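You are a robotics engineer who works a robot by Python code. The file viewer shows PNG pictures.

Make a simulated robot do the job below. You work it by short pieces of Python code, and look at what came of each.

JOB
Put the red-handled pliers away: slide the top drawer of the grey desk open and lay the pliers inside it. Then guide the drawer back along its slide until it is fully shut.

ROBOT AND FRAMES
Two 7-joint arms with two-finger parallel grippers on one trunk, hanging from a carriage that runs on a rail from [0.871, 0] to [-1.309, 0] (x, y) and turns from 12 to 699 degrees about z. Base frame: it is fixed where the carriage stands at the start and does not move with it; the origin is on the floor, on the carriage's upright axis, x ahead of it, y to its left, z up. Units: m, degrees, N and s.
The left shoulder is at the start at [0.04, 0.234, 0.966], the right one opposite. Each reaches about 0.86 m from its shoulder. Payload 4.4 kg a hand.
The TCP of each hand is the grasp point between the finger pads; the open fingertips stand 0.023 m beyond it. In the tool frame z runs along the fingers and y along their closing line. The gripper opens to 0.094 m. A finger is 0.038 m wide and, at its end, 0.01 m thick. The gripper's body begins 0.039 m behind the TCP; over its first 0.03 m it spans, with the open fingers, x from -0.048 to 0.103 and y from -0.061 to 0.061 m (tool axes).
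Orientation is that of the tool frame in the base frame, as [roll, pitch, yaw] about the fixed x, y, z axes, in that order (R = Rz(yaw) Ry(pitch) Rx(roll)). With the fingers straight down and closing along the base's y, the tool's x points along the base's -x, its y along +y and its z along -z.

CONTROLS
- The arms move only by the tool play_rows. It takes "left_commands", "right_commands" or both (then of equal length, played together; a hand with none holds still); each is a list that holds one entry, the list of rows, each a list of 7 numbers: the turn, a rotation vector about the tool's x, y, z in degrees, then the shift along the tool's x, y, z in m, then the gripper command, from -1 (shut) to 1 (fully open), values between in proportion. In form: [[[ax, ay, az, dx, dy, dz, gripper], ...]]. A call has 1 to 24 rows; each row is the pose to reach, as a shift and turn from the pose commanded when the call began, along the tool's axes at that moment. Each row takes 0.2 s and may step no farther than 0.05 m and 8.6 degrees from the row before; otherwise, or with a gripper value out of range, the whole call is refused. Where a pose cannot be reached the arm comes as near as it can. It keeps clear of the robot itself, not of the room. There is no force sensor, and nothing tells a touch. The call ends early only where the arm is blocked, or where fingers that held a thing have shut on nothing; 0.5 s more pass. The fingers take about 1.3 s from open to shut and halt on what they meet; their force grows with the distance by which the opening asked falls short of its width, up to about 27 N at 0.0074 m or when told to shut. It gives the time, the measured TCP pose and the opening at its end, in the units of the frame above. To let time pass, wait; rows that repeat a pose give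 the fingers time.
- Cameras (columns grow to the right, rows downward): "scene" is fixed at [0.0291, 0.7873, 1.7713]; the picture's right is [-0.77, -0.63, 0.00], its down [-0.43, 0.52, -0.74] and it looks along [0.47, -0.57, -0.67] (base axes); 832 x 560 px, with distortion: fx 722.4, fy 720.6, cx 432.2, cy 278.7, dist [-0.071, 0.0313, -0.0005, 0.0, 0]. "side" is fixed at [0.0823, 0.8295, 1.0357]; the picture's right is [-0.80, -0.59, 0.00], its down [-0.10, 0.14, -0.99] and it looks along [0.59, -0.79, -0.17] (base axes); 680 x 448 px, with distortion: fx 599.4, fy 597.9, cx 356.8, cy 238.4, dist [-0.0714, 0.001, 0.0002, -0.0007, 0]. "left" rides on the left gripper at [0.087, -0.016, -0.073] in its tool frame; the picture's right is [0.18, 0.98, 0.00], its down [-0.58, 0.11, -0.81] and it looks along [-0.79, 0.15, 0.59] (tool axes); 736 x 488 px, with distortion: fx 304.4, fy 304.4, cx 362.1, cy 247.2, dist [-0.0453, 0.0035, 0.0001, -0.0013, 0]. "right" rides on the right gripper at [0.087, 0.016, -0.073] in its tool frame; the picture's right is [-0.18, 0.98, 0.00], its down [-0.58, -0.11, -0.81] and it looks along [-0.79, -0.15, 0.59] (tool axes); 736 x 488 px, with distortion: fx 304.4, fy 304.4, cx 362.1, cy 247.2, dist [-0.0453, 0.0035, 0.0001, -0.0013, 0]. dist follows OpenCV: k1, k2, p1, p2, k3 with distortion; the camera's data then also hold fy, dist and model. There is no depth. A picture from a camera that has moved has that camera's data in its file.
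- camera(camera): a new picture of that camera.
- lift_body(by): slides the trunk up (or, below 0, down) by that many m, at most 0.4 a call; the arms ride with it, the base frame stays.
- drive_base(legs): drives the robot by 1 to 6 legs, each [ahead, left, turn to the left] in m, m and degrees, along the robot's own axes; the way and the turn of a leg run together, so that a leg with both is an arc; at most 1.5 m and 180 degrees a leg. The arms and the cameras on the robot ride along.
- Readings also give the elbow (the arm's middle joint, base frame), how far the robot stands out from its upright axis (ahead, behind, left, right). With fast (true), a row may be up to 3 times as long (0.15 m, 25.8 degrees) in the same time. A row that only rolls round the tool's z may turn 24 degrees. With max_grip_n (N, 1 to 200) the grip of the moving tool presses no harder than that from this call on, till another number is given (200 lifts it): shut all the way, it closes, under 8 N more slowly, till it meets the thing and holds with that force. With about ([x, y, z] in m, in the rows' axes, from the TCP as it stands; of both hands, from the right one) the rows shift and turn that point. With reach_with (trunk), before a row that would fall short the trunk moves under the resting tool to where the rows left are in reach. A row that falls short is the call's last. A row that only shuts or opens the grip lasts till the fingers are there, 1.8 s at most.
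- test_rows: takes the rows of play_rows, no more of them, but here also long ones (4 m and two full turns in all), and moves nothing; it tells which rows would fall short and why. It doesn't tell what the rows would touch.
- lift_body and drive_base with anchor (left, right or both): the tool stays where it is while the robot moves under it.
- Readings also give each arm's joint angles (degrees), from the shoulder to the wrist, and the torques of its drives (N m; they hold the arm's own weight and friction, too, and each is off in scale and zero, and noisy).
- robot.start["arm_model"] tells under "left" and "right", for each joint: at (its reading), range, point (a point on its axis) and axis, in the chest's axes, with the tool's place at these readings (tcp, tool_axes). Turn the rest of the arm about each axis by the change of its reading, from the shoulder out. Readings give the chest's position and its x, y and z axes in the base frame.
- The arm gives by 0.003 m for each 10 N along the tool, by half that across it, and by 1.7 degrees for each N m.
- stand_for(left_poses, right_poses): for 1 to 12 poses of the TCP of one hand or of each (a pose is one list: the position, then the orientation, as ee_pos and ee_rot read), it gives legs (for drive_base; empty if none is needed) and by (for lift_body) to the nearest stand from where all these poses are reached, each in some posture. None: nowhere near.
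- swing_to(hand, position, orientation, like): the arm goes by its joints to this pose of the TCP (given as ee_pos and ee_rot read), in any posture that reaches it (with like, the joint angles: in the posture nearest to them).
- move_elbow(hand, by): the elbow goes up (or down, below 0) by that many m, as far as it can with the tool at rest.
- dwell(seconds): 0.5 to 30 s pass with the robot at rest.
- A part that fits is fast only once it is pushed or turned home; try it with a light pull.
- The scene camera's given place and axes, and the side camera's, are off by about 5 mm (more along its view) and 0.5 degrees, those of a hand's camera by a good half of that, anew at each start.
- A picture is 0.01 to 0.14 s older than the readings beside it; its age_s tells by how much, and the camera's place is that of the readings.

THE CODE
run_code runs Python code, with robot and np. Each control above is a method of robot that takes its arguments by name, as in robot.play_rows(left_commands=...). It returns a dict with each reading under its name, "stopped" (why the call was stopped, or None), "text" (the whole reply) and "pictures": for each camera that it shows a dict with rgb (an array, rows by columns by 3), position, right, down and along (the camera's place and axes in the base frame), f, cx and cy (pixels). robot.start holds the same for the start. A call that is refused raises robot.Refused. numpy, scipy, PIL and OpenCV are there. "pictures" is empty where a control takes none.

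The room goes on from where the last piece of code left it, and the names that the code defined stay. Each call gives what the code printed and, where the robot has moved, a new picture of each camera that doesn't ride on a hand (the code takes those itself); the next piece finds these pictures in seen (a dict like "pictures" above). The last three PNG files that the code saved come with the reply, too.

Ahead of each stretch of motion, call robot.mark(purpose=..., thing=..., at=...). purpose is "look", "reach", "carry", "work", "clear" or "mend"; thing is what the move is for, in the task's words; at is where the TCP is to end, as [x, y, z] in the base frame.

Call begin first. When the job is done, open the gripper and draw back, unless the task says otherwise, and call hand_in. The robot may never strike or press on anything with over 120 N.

Request:
begin()

```text
The code runs in /workdir/runs/start0.
time_s: 0.0
left_ee_pos: [0.5008, 0.1491, 1.006]
left_ee_rot: [-180.0, 0.0, -180.0]
left_opening: 0.0939
left_joint angles: [98.1, 32.3, -67.8, 97.3, 101.1, -115.2, 68.8]
left_joint torques: [20.65, -0.62, 7.17, -0.66, 0.1, 0.12, 0.01]
left_elbow: [0.3652, 0.408, 1.0243]
right_ee_pos: [0.533, -0.2412, 0.9798]
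right_ee_rot: [180.0, 0.0, 180.0]
right_opening: 0.094
right_joint angles: [94.3, 41.7, -67.3, 94.3, 95.5, -115.2, 54.5]
right_joint torques: [21.41, -1.26, 7.04, -0.22, 0.04, -0.2, -0.13]
right_elbow: [0.3393, -0.4648, 1.0008]
trunk travel left (down, up): [-0.103, 0.667]
robot x, y, heading: [-0.0013, -0.0006, -0.1]
stands out: [0.587, 0.094, 0.489, 0.543]
chest position: [-0.0004, -0.0018, 0.966]
chest axes: [[1.0, 0.0, 0.0], [0.0, 1.0, 0.0], [0.0, 0.0, 1.0]]
at 0 s; pictures: scene, side
```

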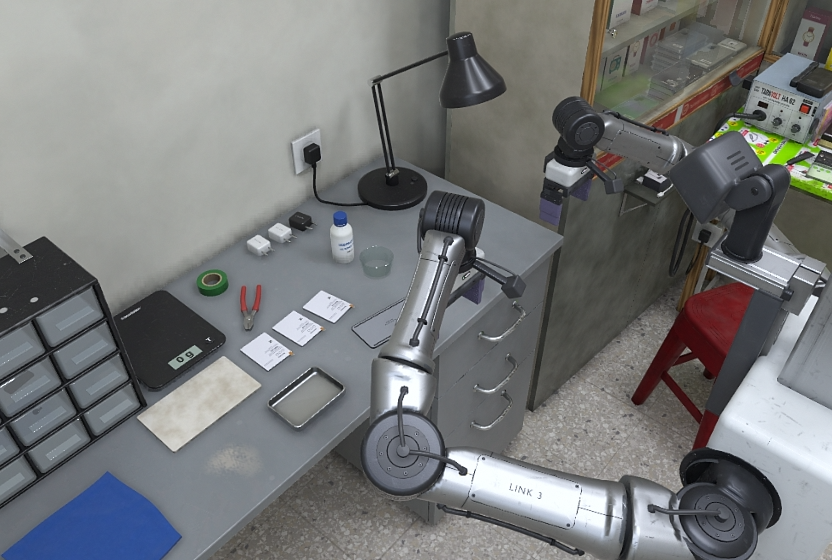

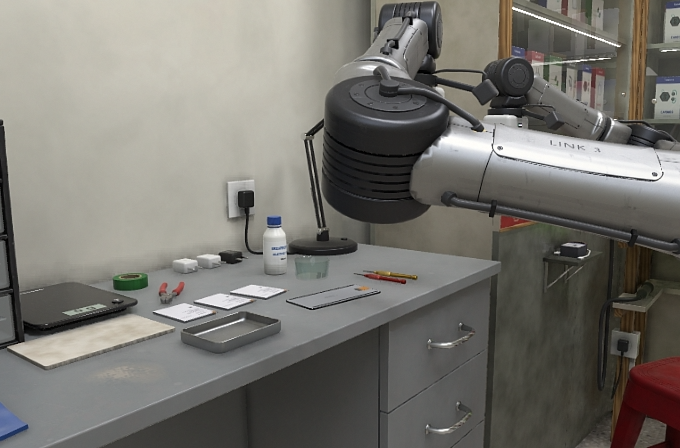

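```python
import cv2, json
from PIL import Image
print(robot.start.keys())
print(robot.start['arm_model'])
P={}
for c in ['scene','side','left','right']:
    r=robot.camera(camera=c)
    P[c]=r['pictures'][c]
    print(c,{k:v for k,v in P[c].items() if k!='rgb'})
    Image.fromarray(P[c]['rgb']).save(f'{c}0.png')
Image.fromarray(P['left']['rgb']).resize((1472,976),Image.LANCZOS).save('l.png')
Image.fromarray(P['right']['rgb']).resize((1472,976),Image.LANCZOS).save('r.png')
```

```text
dict_keys(['stopped', 'text', 'time_s', 'left_ee_pos', 'left_ee_rot', 'left_opening', 'left_joint angles', 'left_joint torques', 'left_elbow', 'right_ee_pos', 'right_ee_rot', 'right_opening', 'right_joint angles', 'right_joint torques', 'right_elbow', 'trunk travel left (down, up)', 'robot x, y, heading', 'stands out', 'chest position', 'chest axes', 'pictures', 'arm_model'])
{'left': {'at': [98.06, 32.31, -67.79, 97.26, 101.06, -115.17, 68.79], 'range': [[-66.0, 170.0], [-23.0, 147.0], [-147.0, 147.0], [2.0, 144.0], [-164.0, 164.0], [-115.0, 115.0], [-172.0, 172.0]], 'point': [[0.04, 0.1614, 0.0], [0.04, 0.2343, 0.0], [0.134, 0.2944, 0.0133], [0.3671, 0.41, 0.0583], [0.4289, 0.3356, 0.108], [0.5014, 0.1489, 0.2021], [0.5014, 0.1489, 0.1471]], 'axis': [[0.0, -1.0, 0.0], [-0.1403, 0.0, 0.9901], [-0.8368, -0.5345, -0.1186], [0.3299, -0.3195, -0.8883], [-0.3276, 0.8437, -0.4252], [-0.9322, -0.362, 0.0], [0.0, -0.0001, 1.0]], 'slides': [False, False, False, False, False, False, False], 'tcp': [0.5014, 0.1489, 0.0401], 'tool_axes': [[-1.0, -0.0001, 0.0], [-0.0001, 1.0, 0.0001], [0.0, 0.0001, -1.0]]}, 'right': {'at': [94.31, 41.69, -67.33, 94.28, 95.54, -115.17, 54.48], 'range': [[-66.0, 170.0], [-23.0, 147.0], [-147.0, 147.0], [2.0, 144.0], [-164.0, 164.0], [-115.0, 115.0], [-172.0, 172.0]], 'point':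 [[0.04, -0.1614, 0.0], [0.04, -0.2344, 0.0], [0.1237, -0.3091, 0.0063], [0.3371, -0.4619, 0.0345], [0.4165, -0.4042, 0.0815], [0.5328, -0.2411, 0.1756], [0.5329, -0.2412, 0.1206]], 'axis': [[0.0, -1.0, 0.0], [0.0751, 0.0, -0.9972], [0.7447, -0.665, 0.0561], [-0.3248, -0.2878, 0.9009], [0.5258, 0.7369, 0.425], [0.8138, -0.5811, 0.0006], [0.0003, -0.0006, -1.0]], 'slides': [False, False, False, False, False, False, False], 'tcp': [0.5329, -0.2412, 0.0136], 'tool_axes': [[-1.0, 0.0002, -0.0003], [0.0002, 1.0, -0.0006], [0.0003, -0.0006, -1.0]]}}
scene {'position': array([0.0291, 0.7873, 1.7713]), 'right': array([-0.7727, -0.6348,  0.    ]), 'down': array([-0.4255,  0.518 , -0.742 ]), 'along': array([ 0.471 , -0.5734, -0.6704]), 'f': 722.4, 'cx': 432.2, 'cy': 278.7, 'fy': 720.6, 'dist': array([-0.071 ,  0.0313, -0.0005,  0.    ,  0.    ]), 'model': 'radial', 'age_s': 0.024}
side {'position': array([0.0823, 0.8295, 1.0357]), 'right': array([-0.8042, -0.5943,  0.    ]), 'down': array([-0.1022,  0.1382, -0.9851]), 'along': array([ 0.5855, -0.7923, -0.1719]), 'f': 599.4, 'cx': 356.8, 'cy': 238.4, 'fy': 597.9, 'dist': array([-0.0714,  0.001 ,  0.0002, -0.0007,  0.    ]), 'model': 'radial', 'age_s': 0.042}
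left {'position': array([0.4142, 0.1319, 1.0786]), 'right': array([-1.848e-01,  9.828e-01,  4.000e-04]), 'down': array([0.5814, 0.109 , 0.8063]), 'along': array([ 0.7923,  0.1493, -0.5915]), 'f': 304.4, 'cx': 362.1, 'cy': 247.2, 'fy': 304.4, 'dist': array([-0.0453,  0.0035,  0.0001, -0.0013,  0.    ]), 'model': 'radial', 'age_s': 0.047}
right {'position': array([ 0.446 , -0.2239,  1.0523]), 'right': array([ 0.1861,  0.9826, -0.    ]), 'down': array([ 0.5811, -0.11  ,  0.8064]), 'along': array([ 0.7923, -0.15  , -0.5914]), 'f': 304.4, 'cx': 362.1, 'cy': 247.2, 'fy': 304.4, 'dist': array([-0.0453,  0.0035,  0.0001, -0.0013,  0.    ]), 'model': 'radial', 'age_s': 0.032}
at 0 s; pictures: right0.png, l.png, r.png
```

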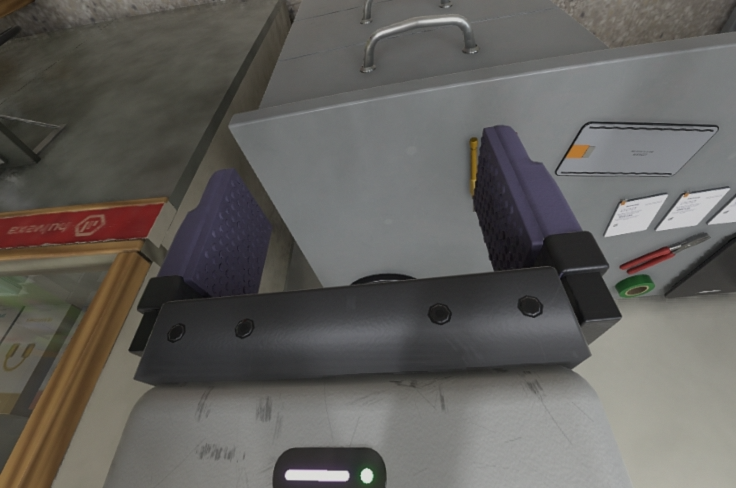

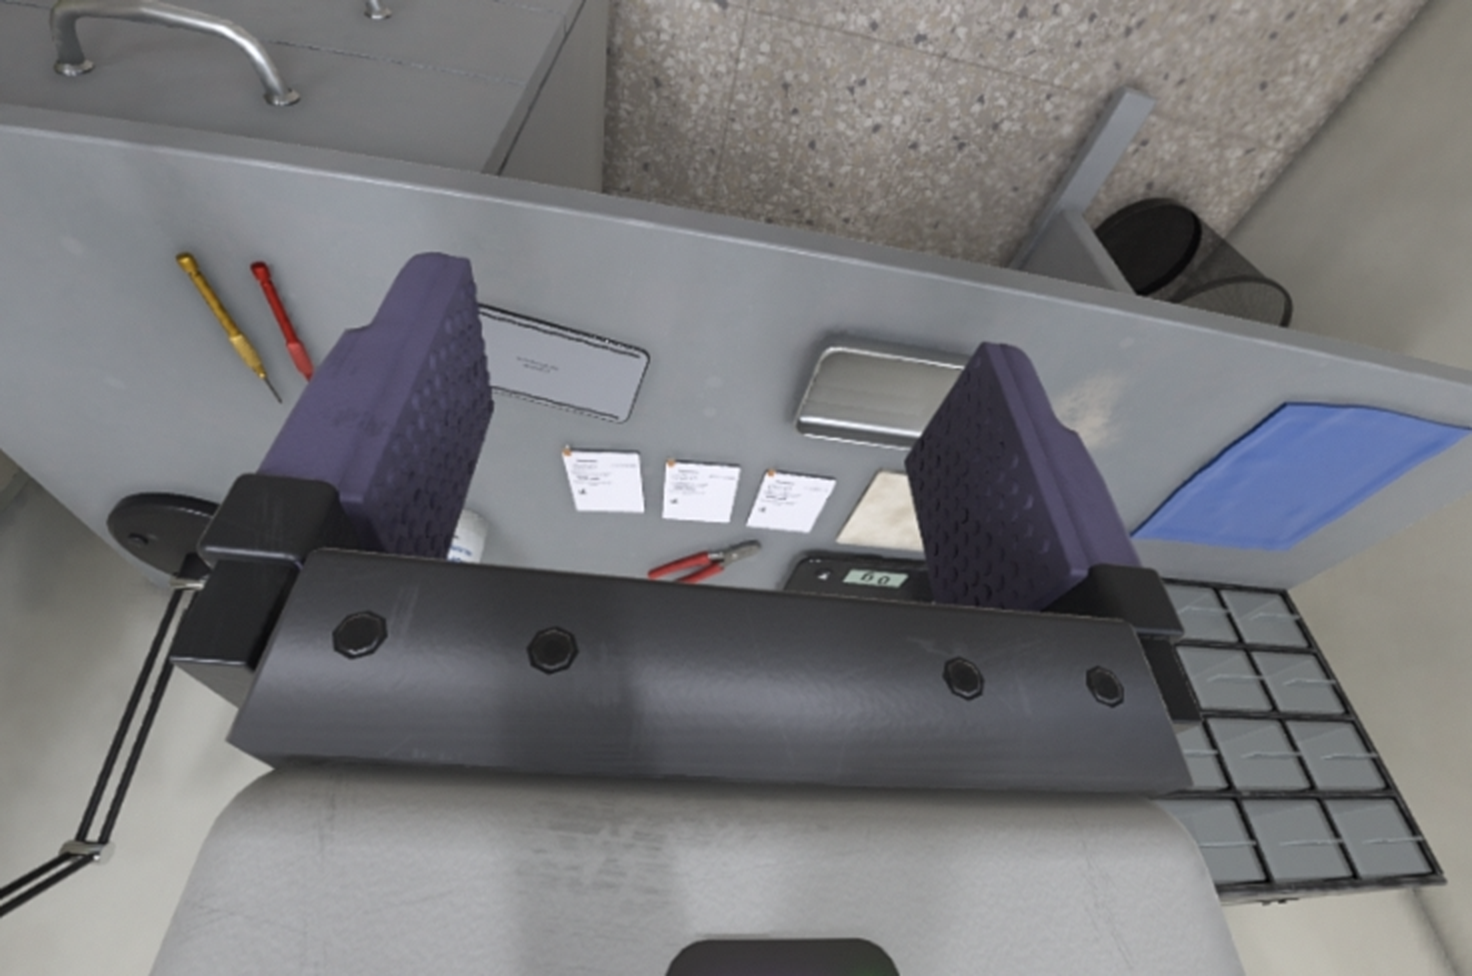

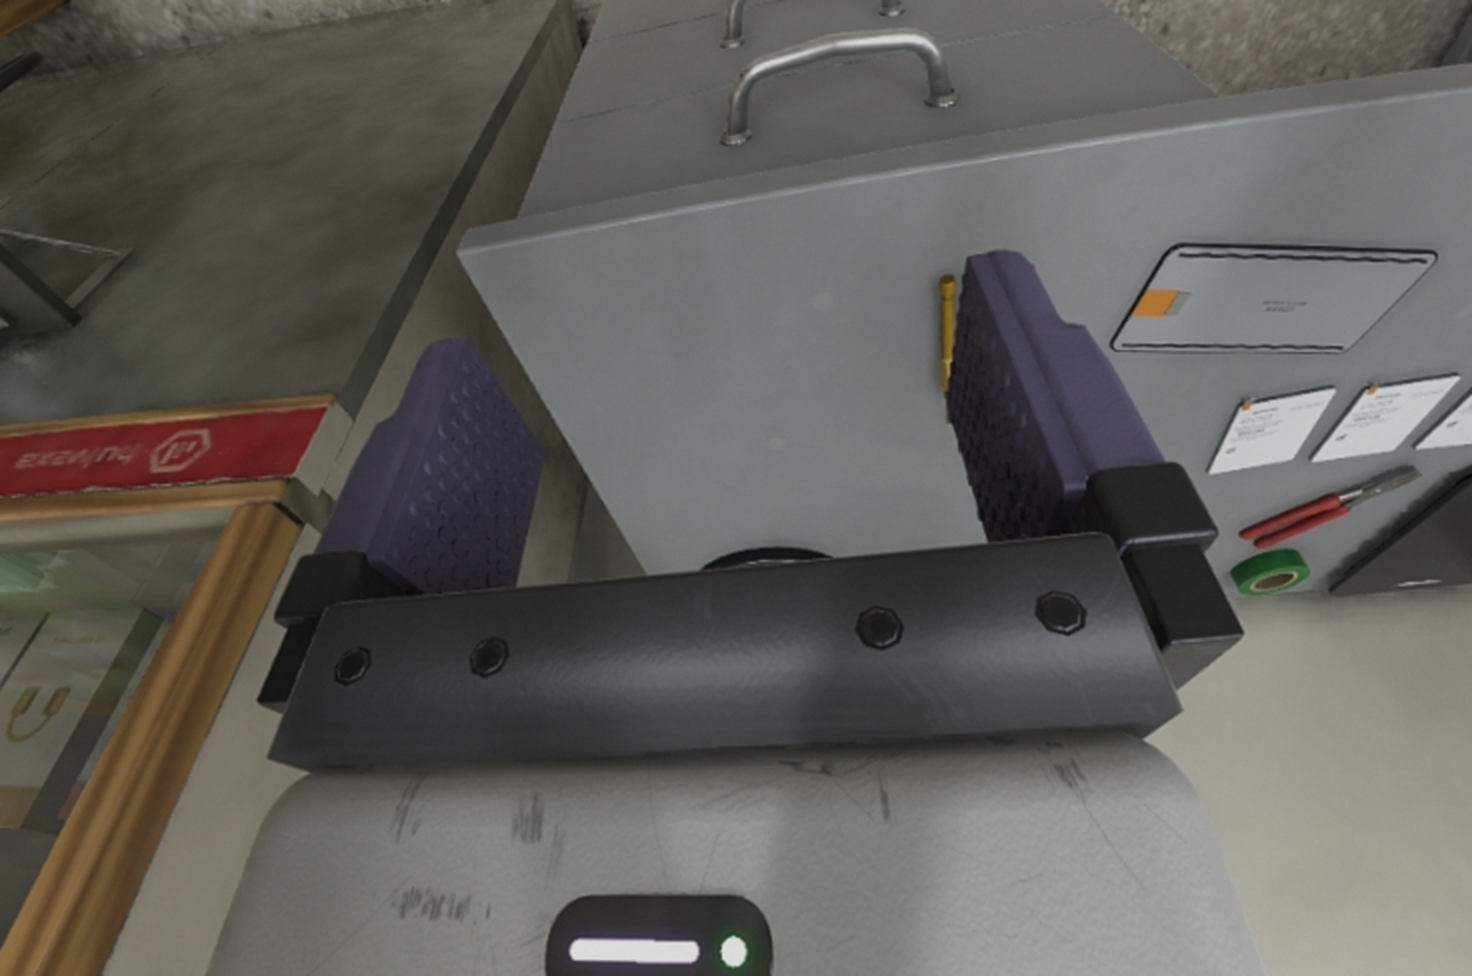

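```python
from scipy.spatial.transform import Rotation as Rot, Slerp
def Kd(p): return np.array([[p['f'],0,p['cx']],[0,p['fy'],p['cy']],[0,0,1.]]), np.array(p['dist'],float)
def axes(p): return np.array([p['right'],p['down'],p['along']],float)
def ray(p,uv):
    K,d=Kd(p)
    n=cv2.undistortPointsIter(np.array([[uv]],float),K,d,None,None,(3,50,1e-9))[0,0]
    v=axes(p).T@np.array([n[0],n[1],1.]); return np.array(p['position'],float), v/np.linalg.norm(v)
def proj(p,X):
    K,d=Kd(p); X=np.atleast_2d(np.array(X,float))
    c=(X-p['position'])@axes(p).T
    return cv2.projectPoints(c,np.zeros(3),np.zeros(3),K,d)[0][:,0].squeeze()
def tri(obs):
    A=np.zeros((3,3));b=np.zeros(3)
    for p,uv in obs:
        o,v=ray(p,uv);M=np.eye(3)-np.outer(v,v);A+=M;b+=M@o
    X=np.linalg.solve(A,b)
    return X,[np.round(proj(p,X)-uv,1) for p,uv in obs]
def onpl(p,uv,val,ax=2):
    o,v=ray(p,uv); return o+v*(val-o[ax])/v[ax]
def crop(p,x0,y0,x1,y1,s,name,pts=None,step=10):
    im=cv2.resize(p['rgb'][y0:y1,x0:x1],None,fx=s,fy=s,interpolation=cv2.INTER_CUBIC).copy()
    for x in range((x0//step+1)*step,x1,step):
        X=int((x-x0+.5)*s); cv2.line(im,(X,0),(X,8),(255,255,0),1); cv2.putText(im,str(x),(X-12,20),0,.38,(255,255,0),1)
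    for y in range((y0//step+1)*step,y1,step):
        Y=int((y-y0+.5)*s); cv2.line(im,(0,Y),(8,Y),(255,255,0),1); cv2.putText(im,str(y),(10,Y+4),0,.38,(255,255,0),1)
    for x in range((x0//step+1)*step,x1,step):
        for y in range((y0//step+1)*step,y1,step):
            cv2.circle(im,(int((x-x0+.5)*s),int((y-y0+.5)*s)),1,(255,255,0),-1)
    if pts is not None:
        for u in np.atleast_2d(proj(p,pts)):
            cv2.circle(im,(int((u[0]-x0+.5)*s),int((u[1]-y0+.5)*s)),3,(0,255,255),1)
    Image.fromarray(im).save(name)
crop(P['scene'],190,255,290,345,10,'a.png')
crop(P['side'],140,265,210,320,14,'b.png')
crop(P['right'],610,220,720,300,10,'c.png')
```

```text
at 0 s; pictures: a.png, b.png, c.png
```

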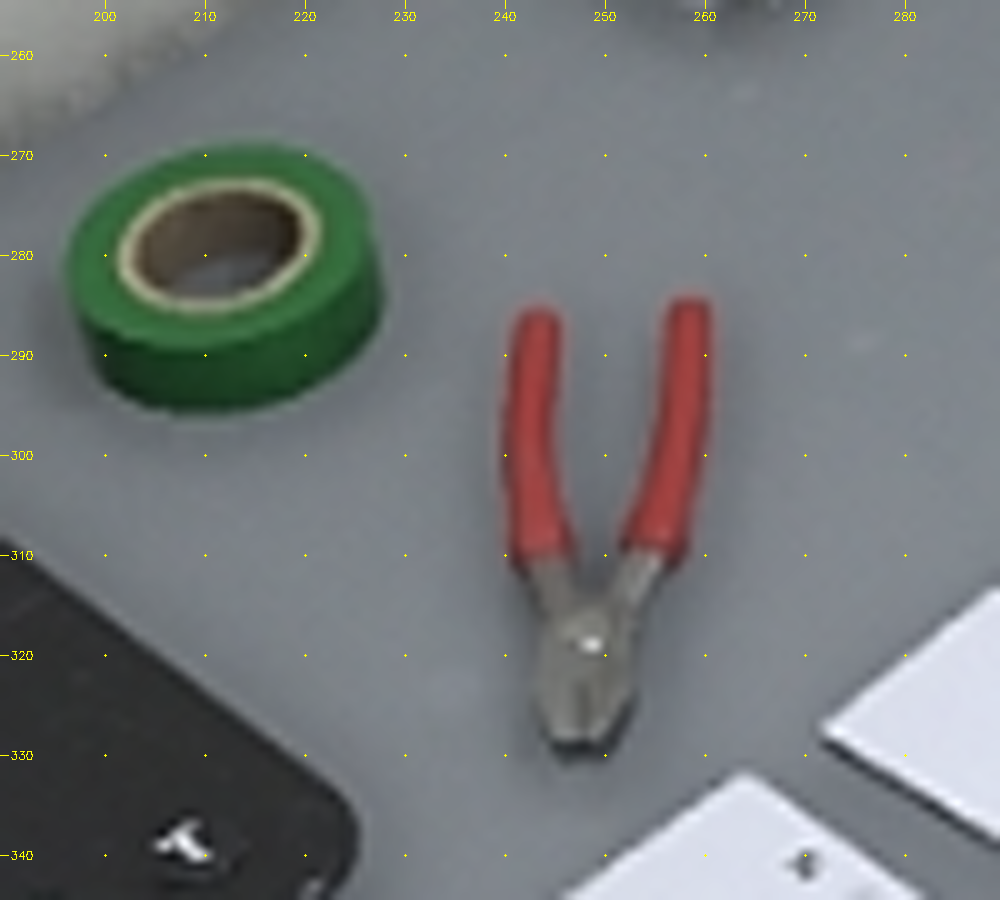

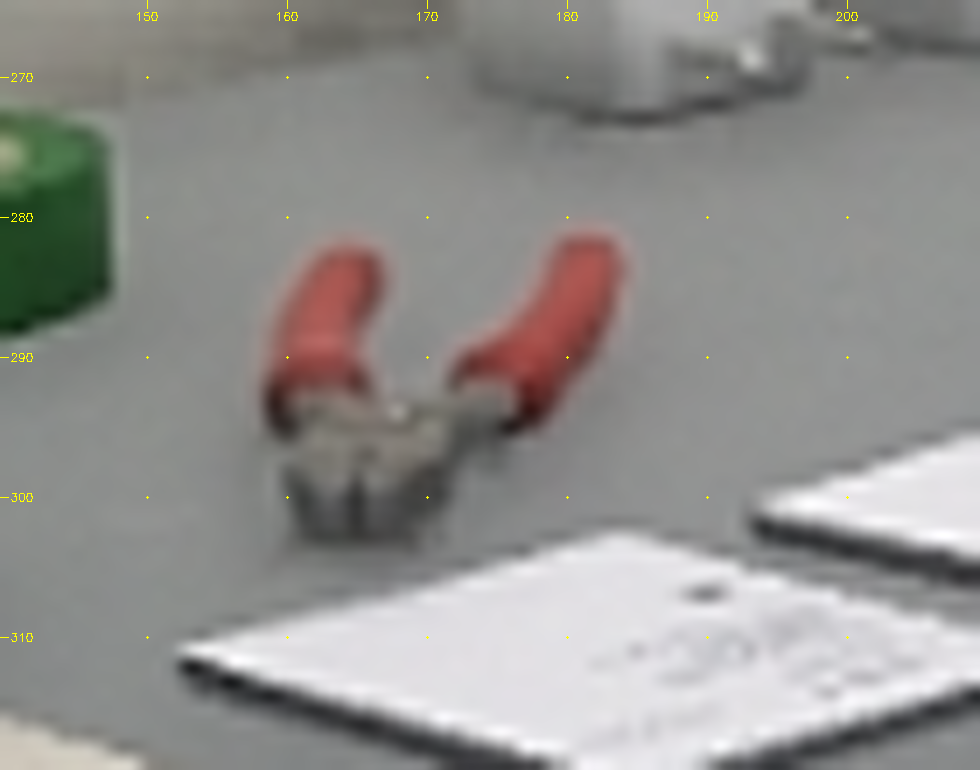

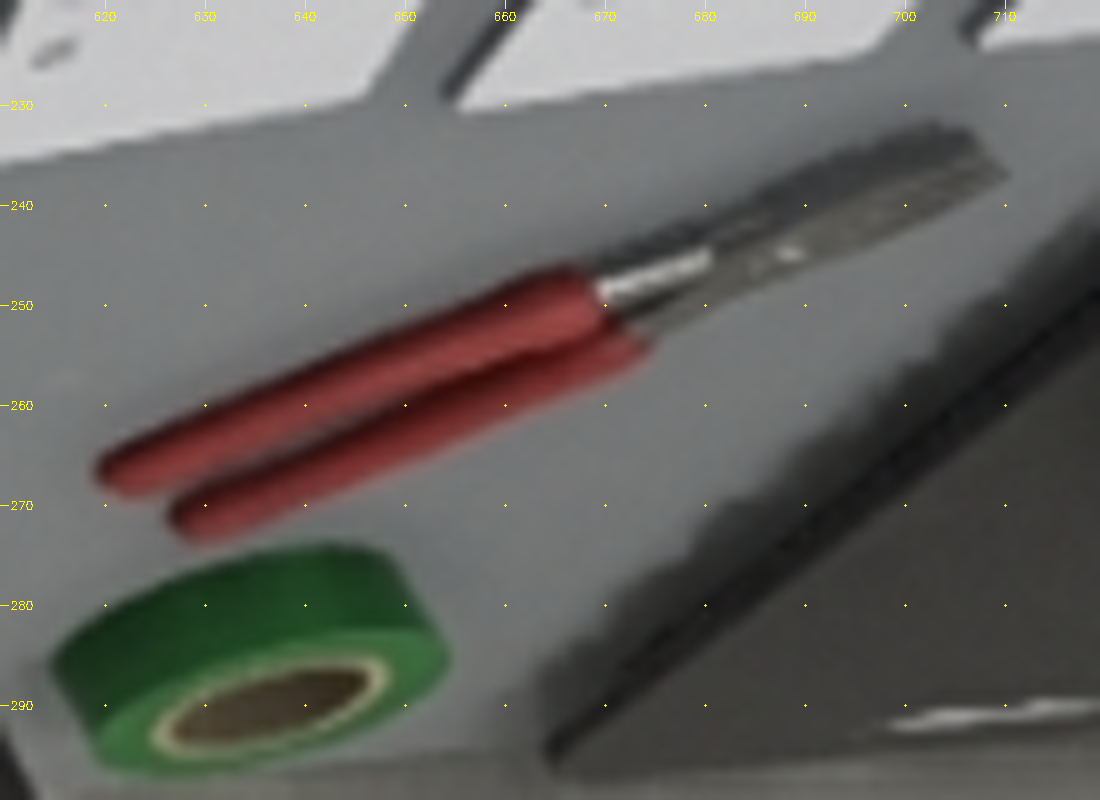

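```python
crop(P['scene'],450,220,580,440,5,'a.png')
crop(P['side'],370,250,520,448,5,'b.png')
crop(P['left'],310,255,400,305,12,'c.png')
```

```text
at 0 s; pictures: a.png, b.png, c.png
```

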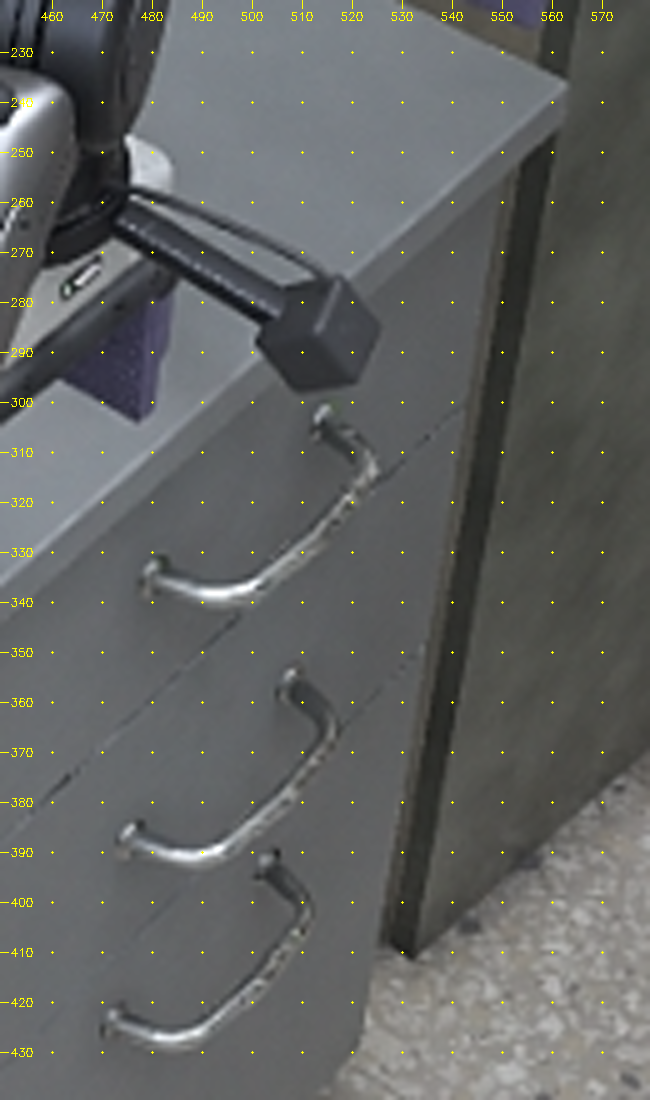

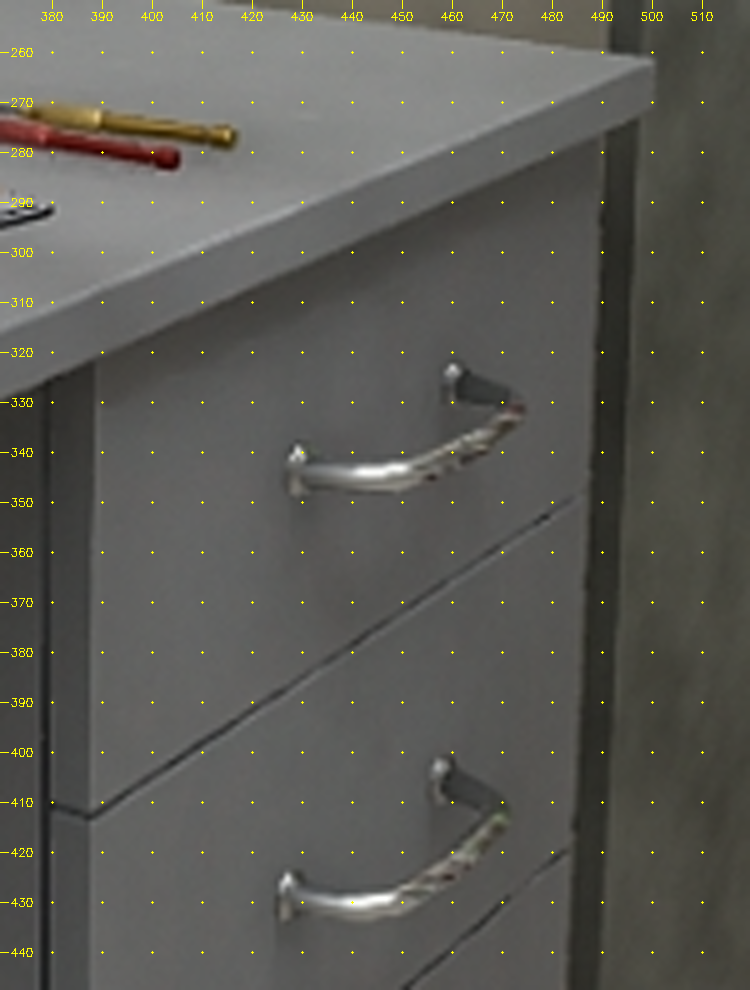

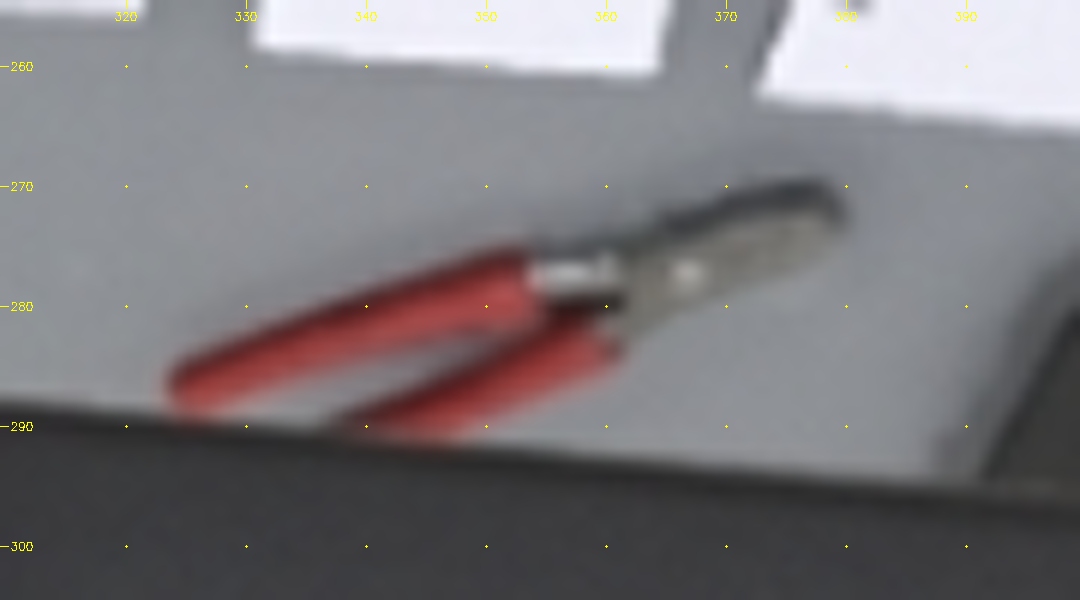

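```python
S,D,L,R=P['scene'],P['side'],P['left'],P['right']
np.set_printoptions(precision=4,suppress=True,linewidth=160)
obs={
'rivet':[(S,(248.6,318.8)),(D,(167.9,293.9)),(L,(366.8,277.2)),(R,(688.5,244.8))],
'hendA':[(S,(258.5,285.3)),(D,(181.5,283)),(L,(324.5,287)),(R,(621,267))],
'hendB':[(S,(243.5,286.3)),(D,(164.7,284)),(R,(628,271.5))],
'tip':[(S,(247.6,328.7)),(D,(164.8,299)),(L,(379,272.5)),(R,(708.5,236))],
'footL':[(S,(479.8,334.8)),(D,(429,343.7)),(L,(141,48.5)),(R,(470,50))],
'footR':[(S,(514,303.6)),(D,(460,326)),(L,(36.5,33.5)),(R,(367.5,69))],
'corner':[(S,(563.5,237)),(D,(500.5,261.7)),(R,(228.5,125.5))],
'tape':[(S,(211.4,279)),(D,(129.5,276)),(R,(636.5,290))],
'card':[(S,(264,331.6)),(D,(184,302.4)),(L,(372.5,262.3)),(R,(707.5,224))],
'card2':[(S,(271.7,327.5)),(D,(193,300.8)),(L,(364.3,260.7)),(R,(697.5,225))],
}
X={}
for k,o in obs.items():
    X[k],e=tri(o);print(k,X[k],[tuple(a) for a in e])
    if len(o)==4: print('   hands only',tri(o[2:])[0])
crop(R,345,0,495,90,8,'a.png')
crop(L,10,0,170,70,8,'b.png')
```

```text
rivet [0.9282 0.2403 0.7678] [(np.float64(6.4), np.float64(-0.1)), (np.float64(-5.9), np.float64(1.0)), (np.float64(1.0), np.float64(0.1)), (np.float64(-0.4), np.float64(2.3))]
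   hands only [0.9228 0.2374 0.7689]
hendA [0.9925 0.162  0.7624] [(np.float64(5.7), np.float64(0.5)), (np.float64(-4.8), np.float64(0.4)), (np.float64(1.4), np.float64(-0.2)), (np.float64(-0.9), np.float64(2.4))]
   hands only [0.9839 0.1589 0.7651]
hendB [1.0129 0.1856 0.7624] [(np.float64(5.5), np.float64(1.2)), (np.float64(-5.3), np.float64(0.2)), (np.float64(-0.1), np.float64(2.3))]
tip [0.9087 0.2601 0.767 ] [(np.float64(6.1), np.float64(0.5)), (np.float64(-5.7), np.float64(0.8)), (np.float64(0.7), np.float64(0.4)), (np.float64(-0.5), np.float64(2.3))]
   hands only [0.9039 0.2577 0.7675]
footL [ 0.6216 -0.119   0.6403] [(np.float64(6.9), np.float64(-1.7)), (np.float64(-3.8), np.float64(1.4)), (np.float64(4.9), np.float64(1.8)), (np.float64(1.5), np.float64(1.9))]
   hands only [ 0.6176 -0.1221  0.6448]
footR [ 0.6204 -0.2464  0.6421] [(np.float64(6.5), np.float64(-2.4)), (np.float64(-3.3), np.float64(1.2)), (np.float64(6.2), np.float64(1.4)), (np.float64(2.5), np.float64(1.2))]
   hands only [ 0.6167 -0.249   0.6474]
corner [ 0.5994 -0.3926  0.7552] [(np.float64(5.3), np.float64(-2.5)), (np.float64(-3.3), np.float64(1.3)), (np.float64(5.9), np.float64(-1.0))]
tape [1.0687 0.2222 0.7766] [(np.float64(5.2), np.float64(1.1)), (np.float64(-5.2), np.float64(0.2)), (np.float64(-0.2), np.float64(2.1))]
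card [0.8815 0.2423 0.7624] [(np.float64(6.4), np.float64(0.6)), (np.float64(-5.7), np.float64(0.5)), (np.float64(1.3), np.float64(0.1)), (np.float64(-1.2), np.float64(2.8))]
   hands only [0.8745 0.2385 0.7646]
card2 [0.879  0.2257 0.7624] [(np.float64(6.0), np.float64(0.5)), (np.float64(-5.6), np.float64(0.1)), (np.float64(1.1), np.float64(0.2)), (np.float64(-1.1), np.float64(2.0))]
   hands only [0.8733 0.2227 0.7645]
at 0 s; pictures: a.png, b.png
```

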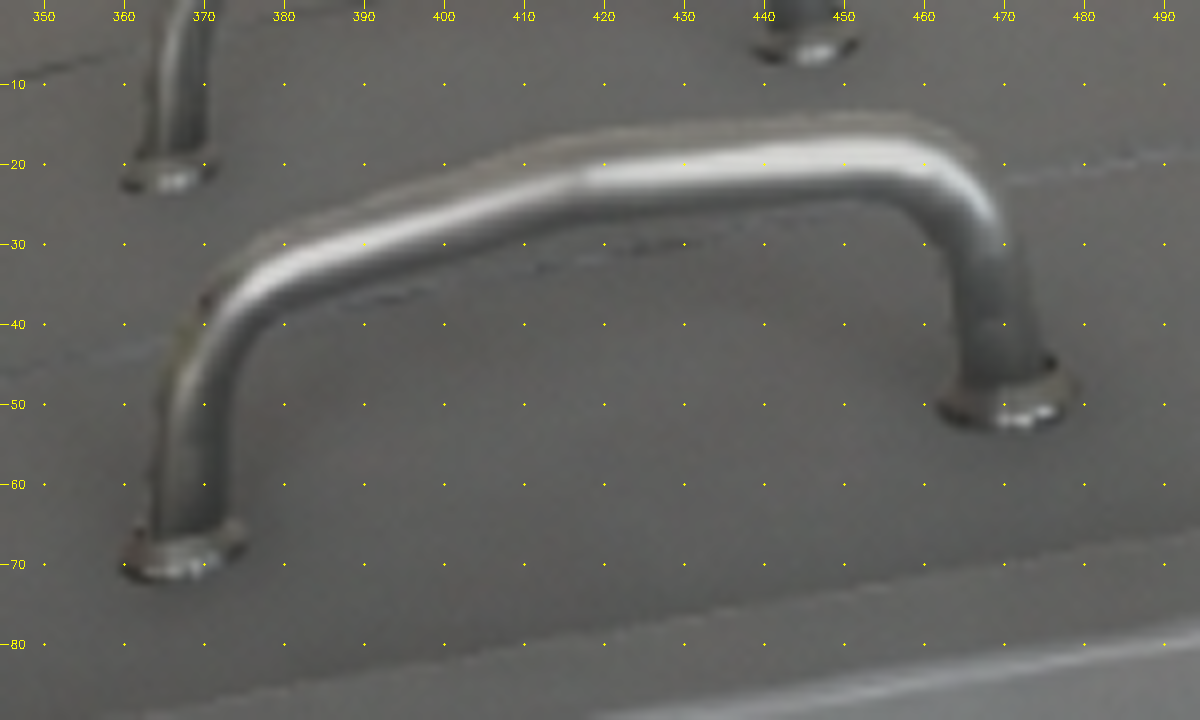

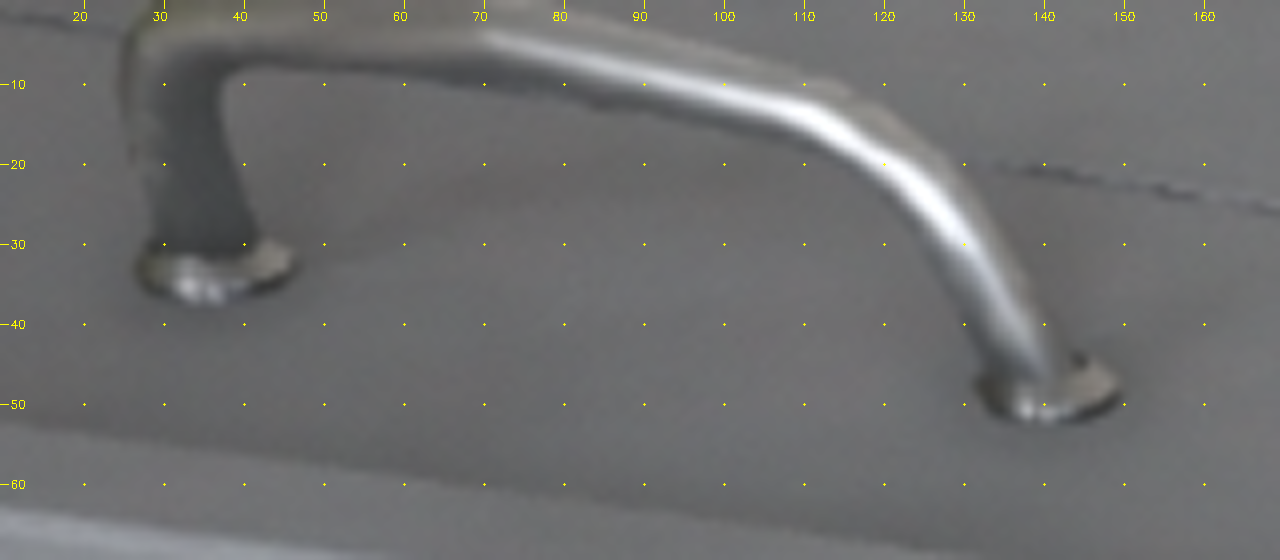

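```python
crop(S,230,280,400,440,7,'a.png')
crop(D,145,255,425,360,5,'b.png')
crop(L,230,140,490,290,5,'c.png')
```

```text
at 0 s; pictures: a.png, b.png, c.png
```

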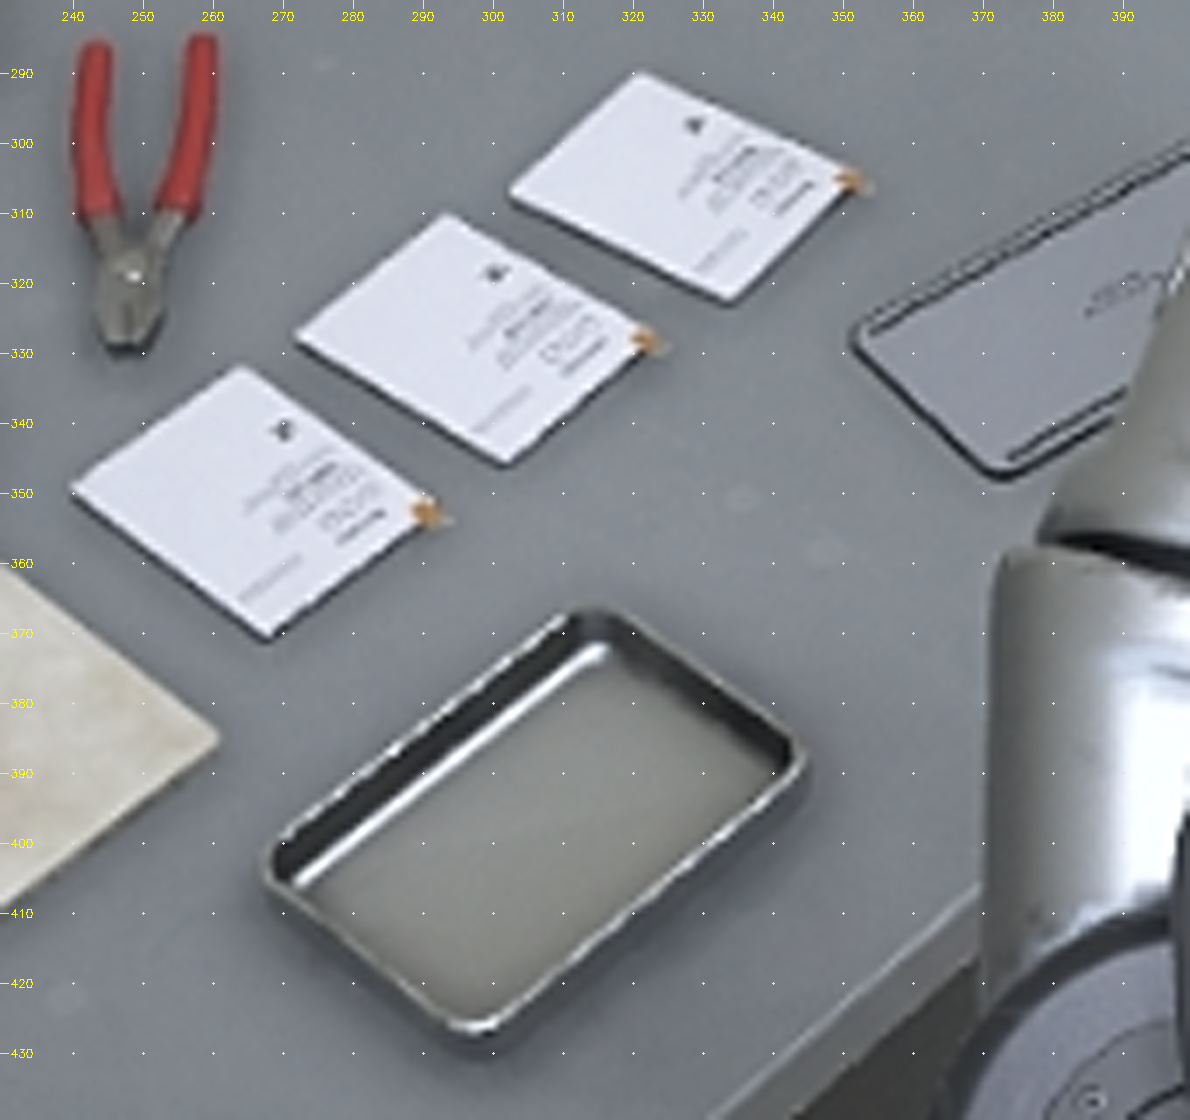

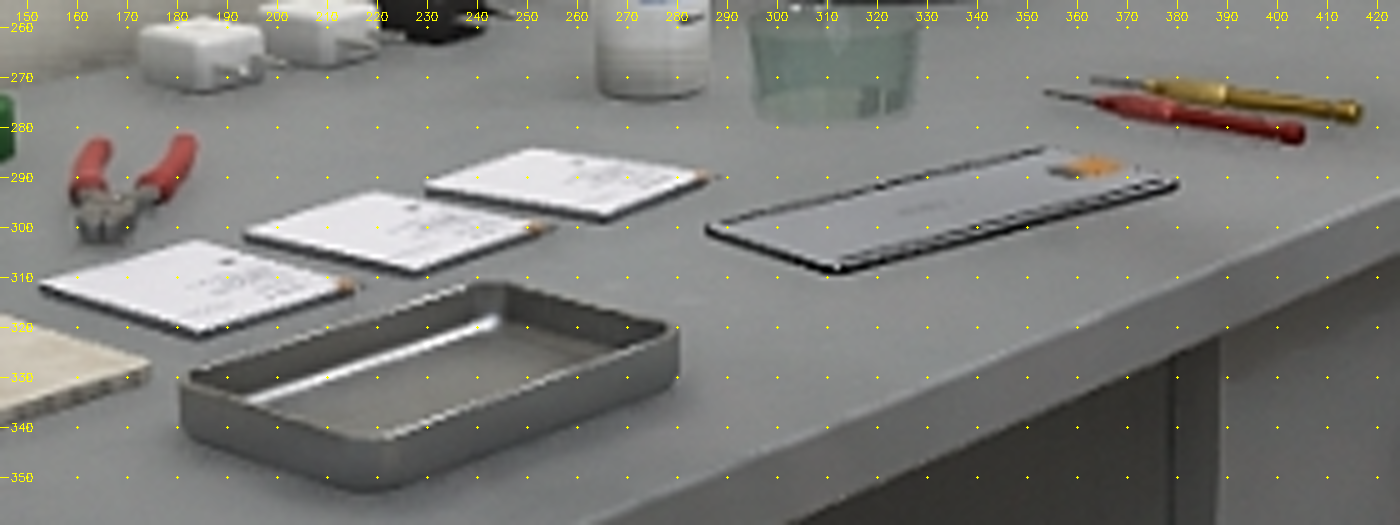

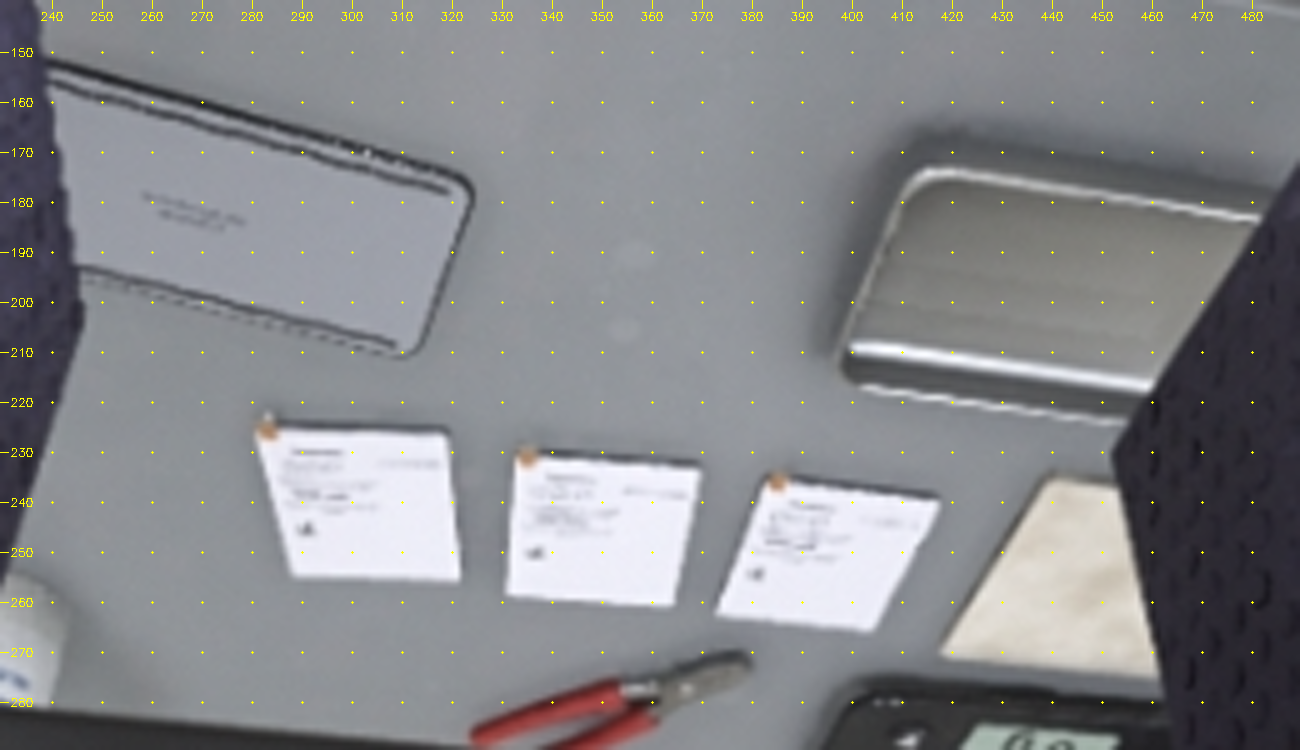

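```python
crop(R,455,110,736,250,5,'a.png')
crop(L,70,110,180,215,8,'b.png')
```

```text
at 0 s; pictures: a.png, b.png
```

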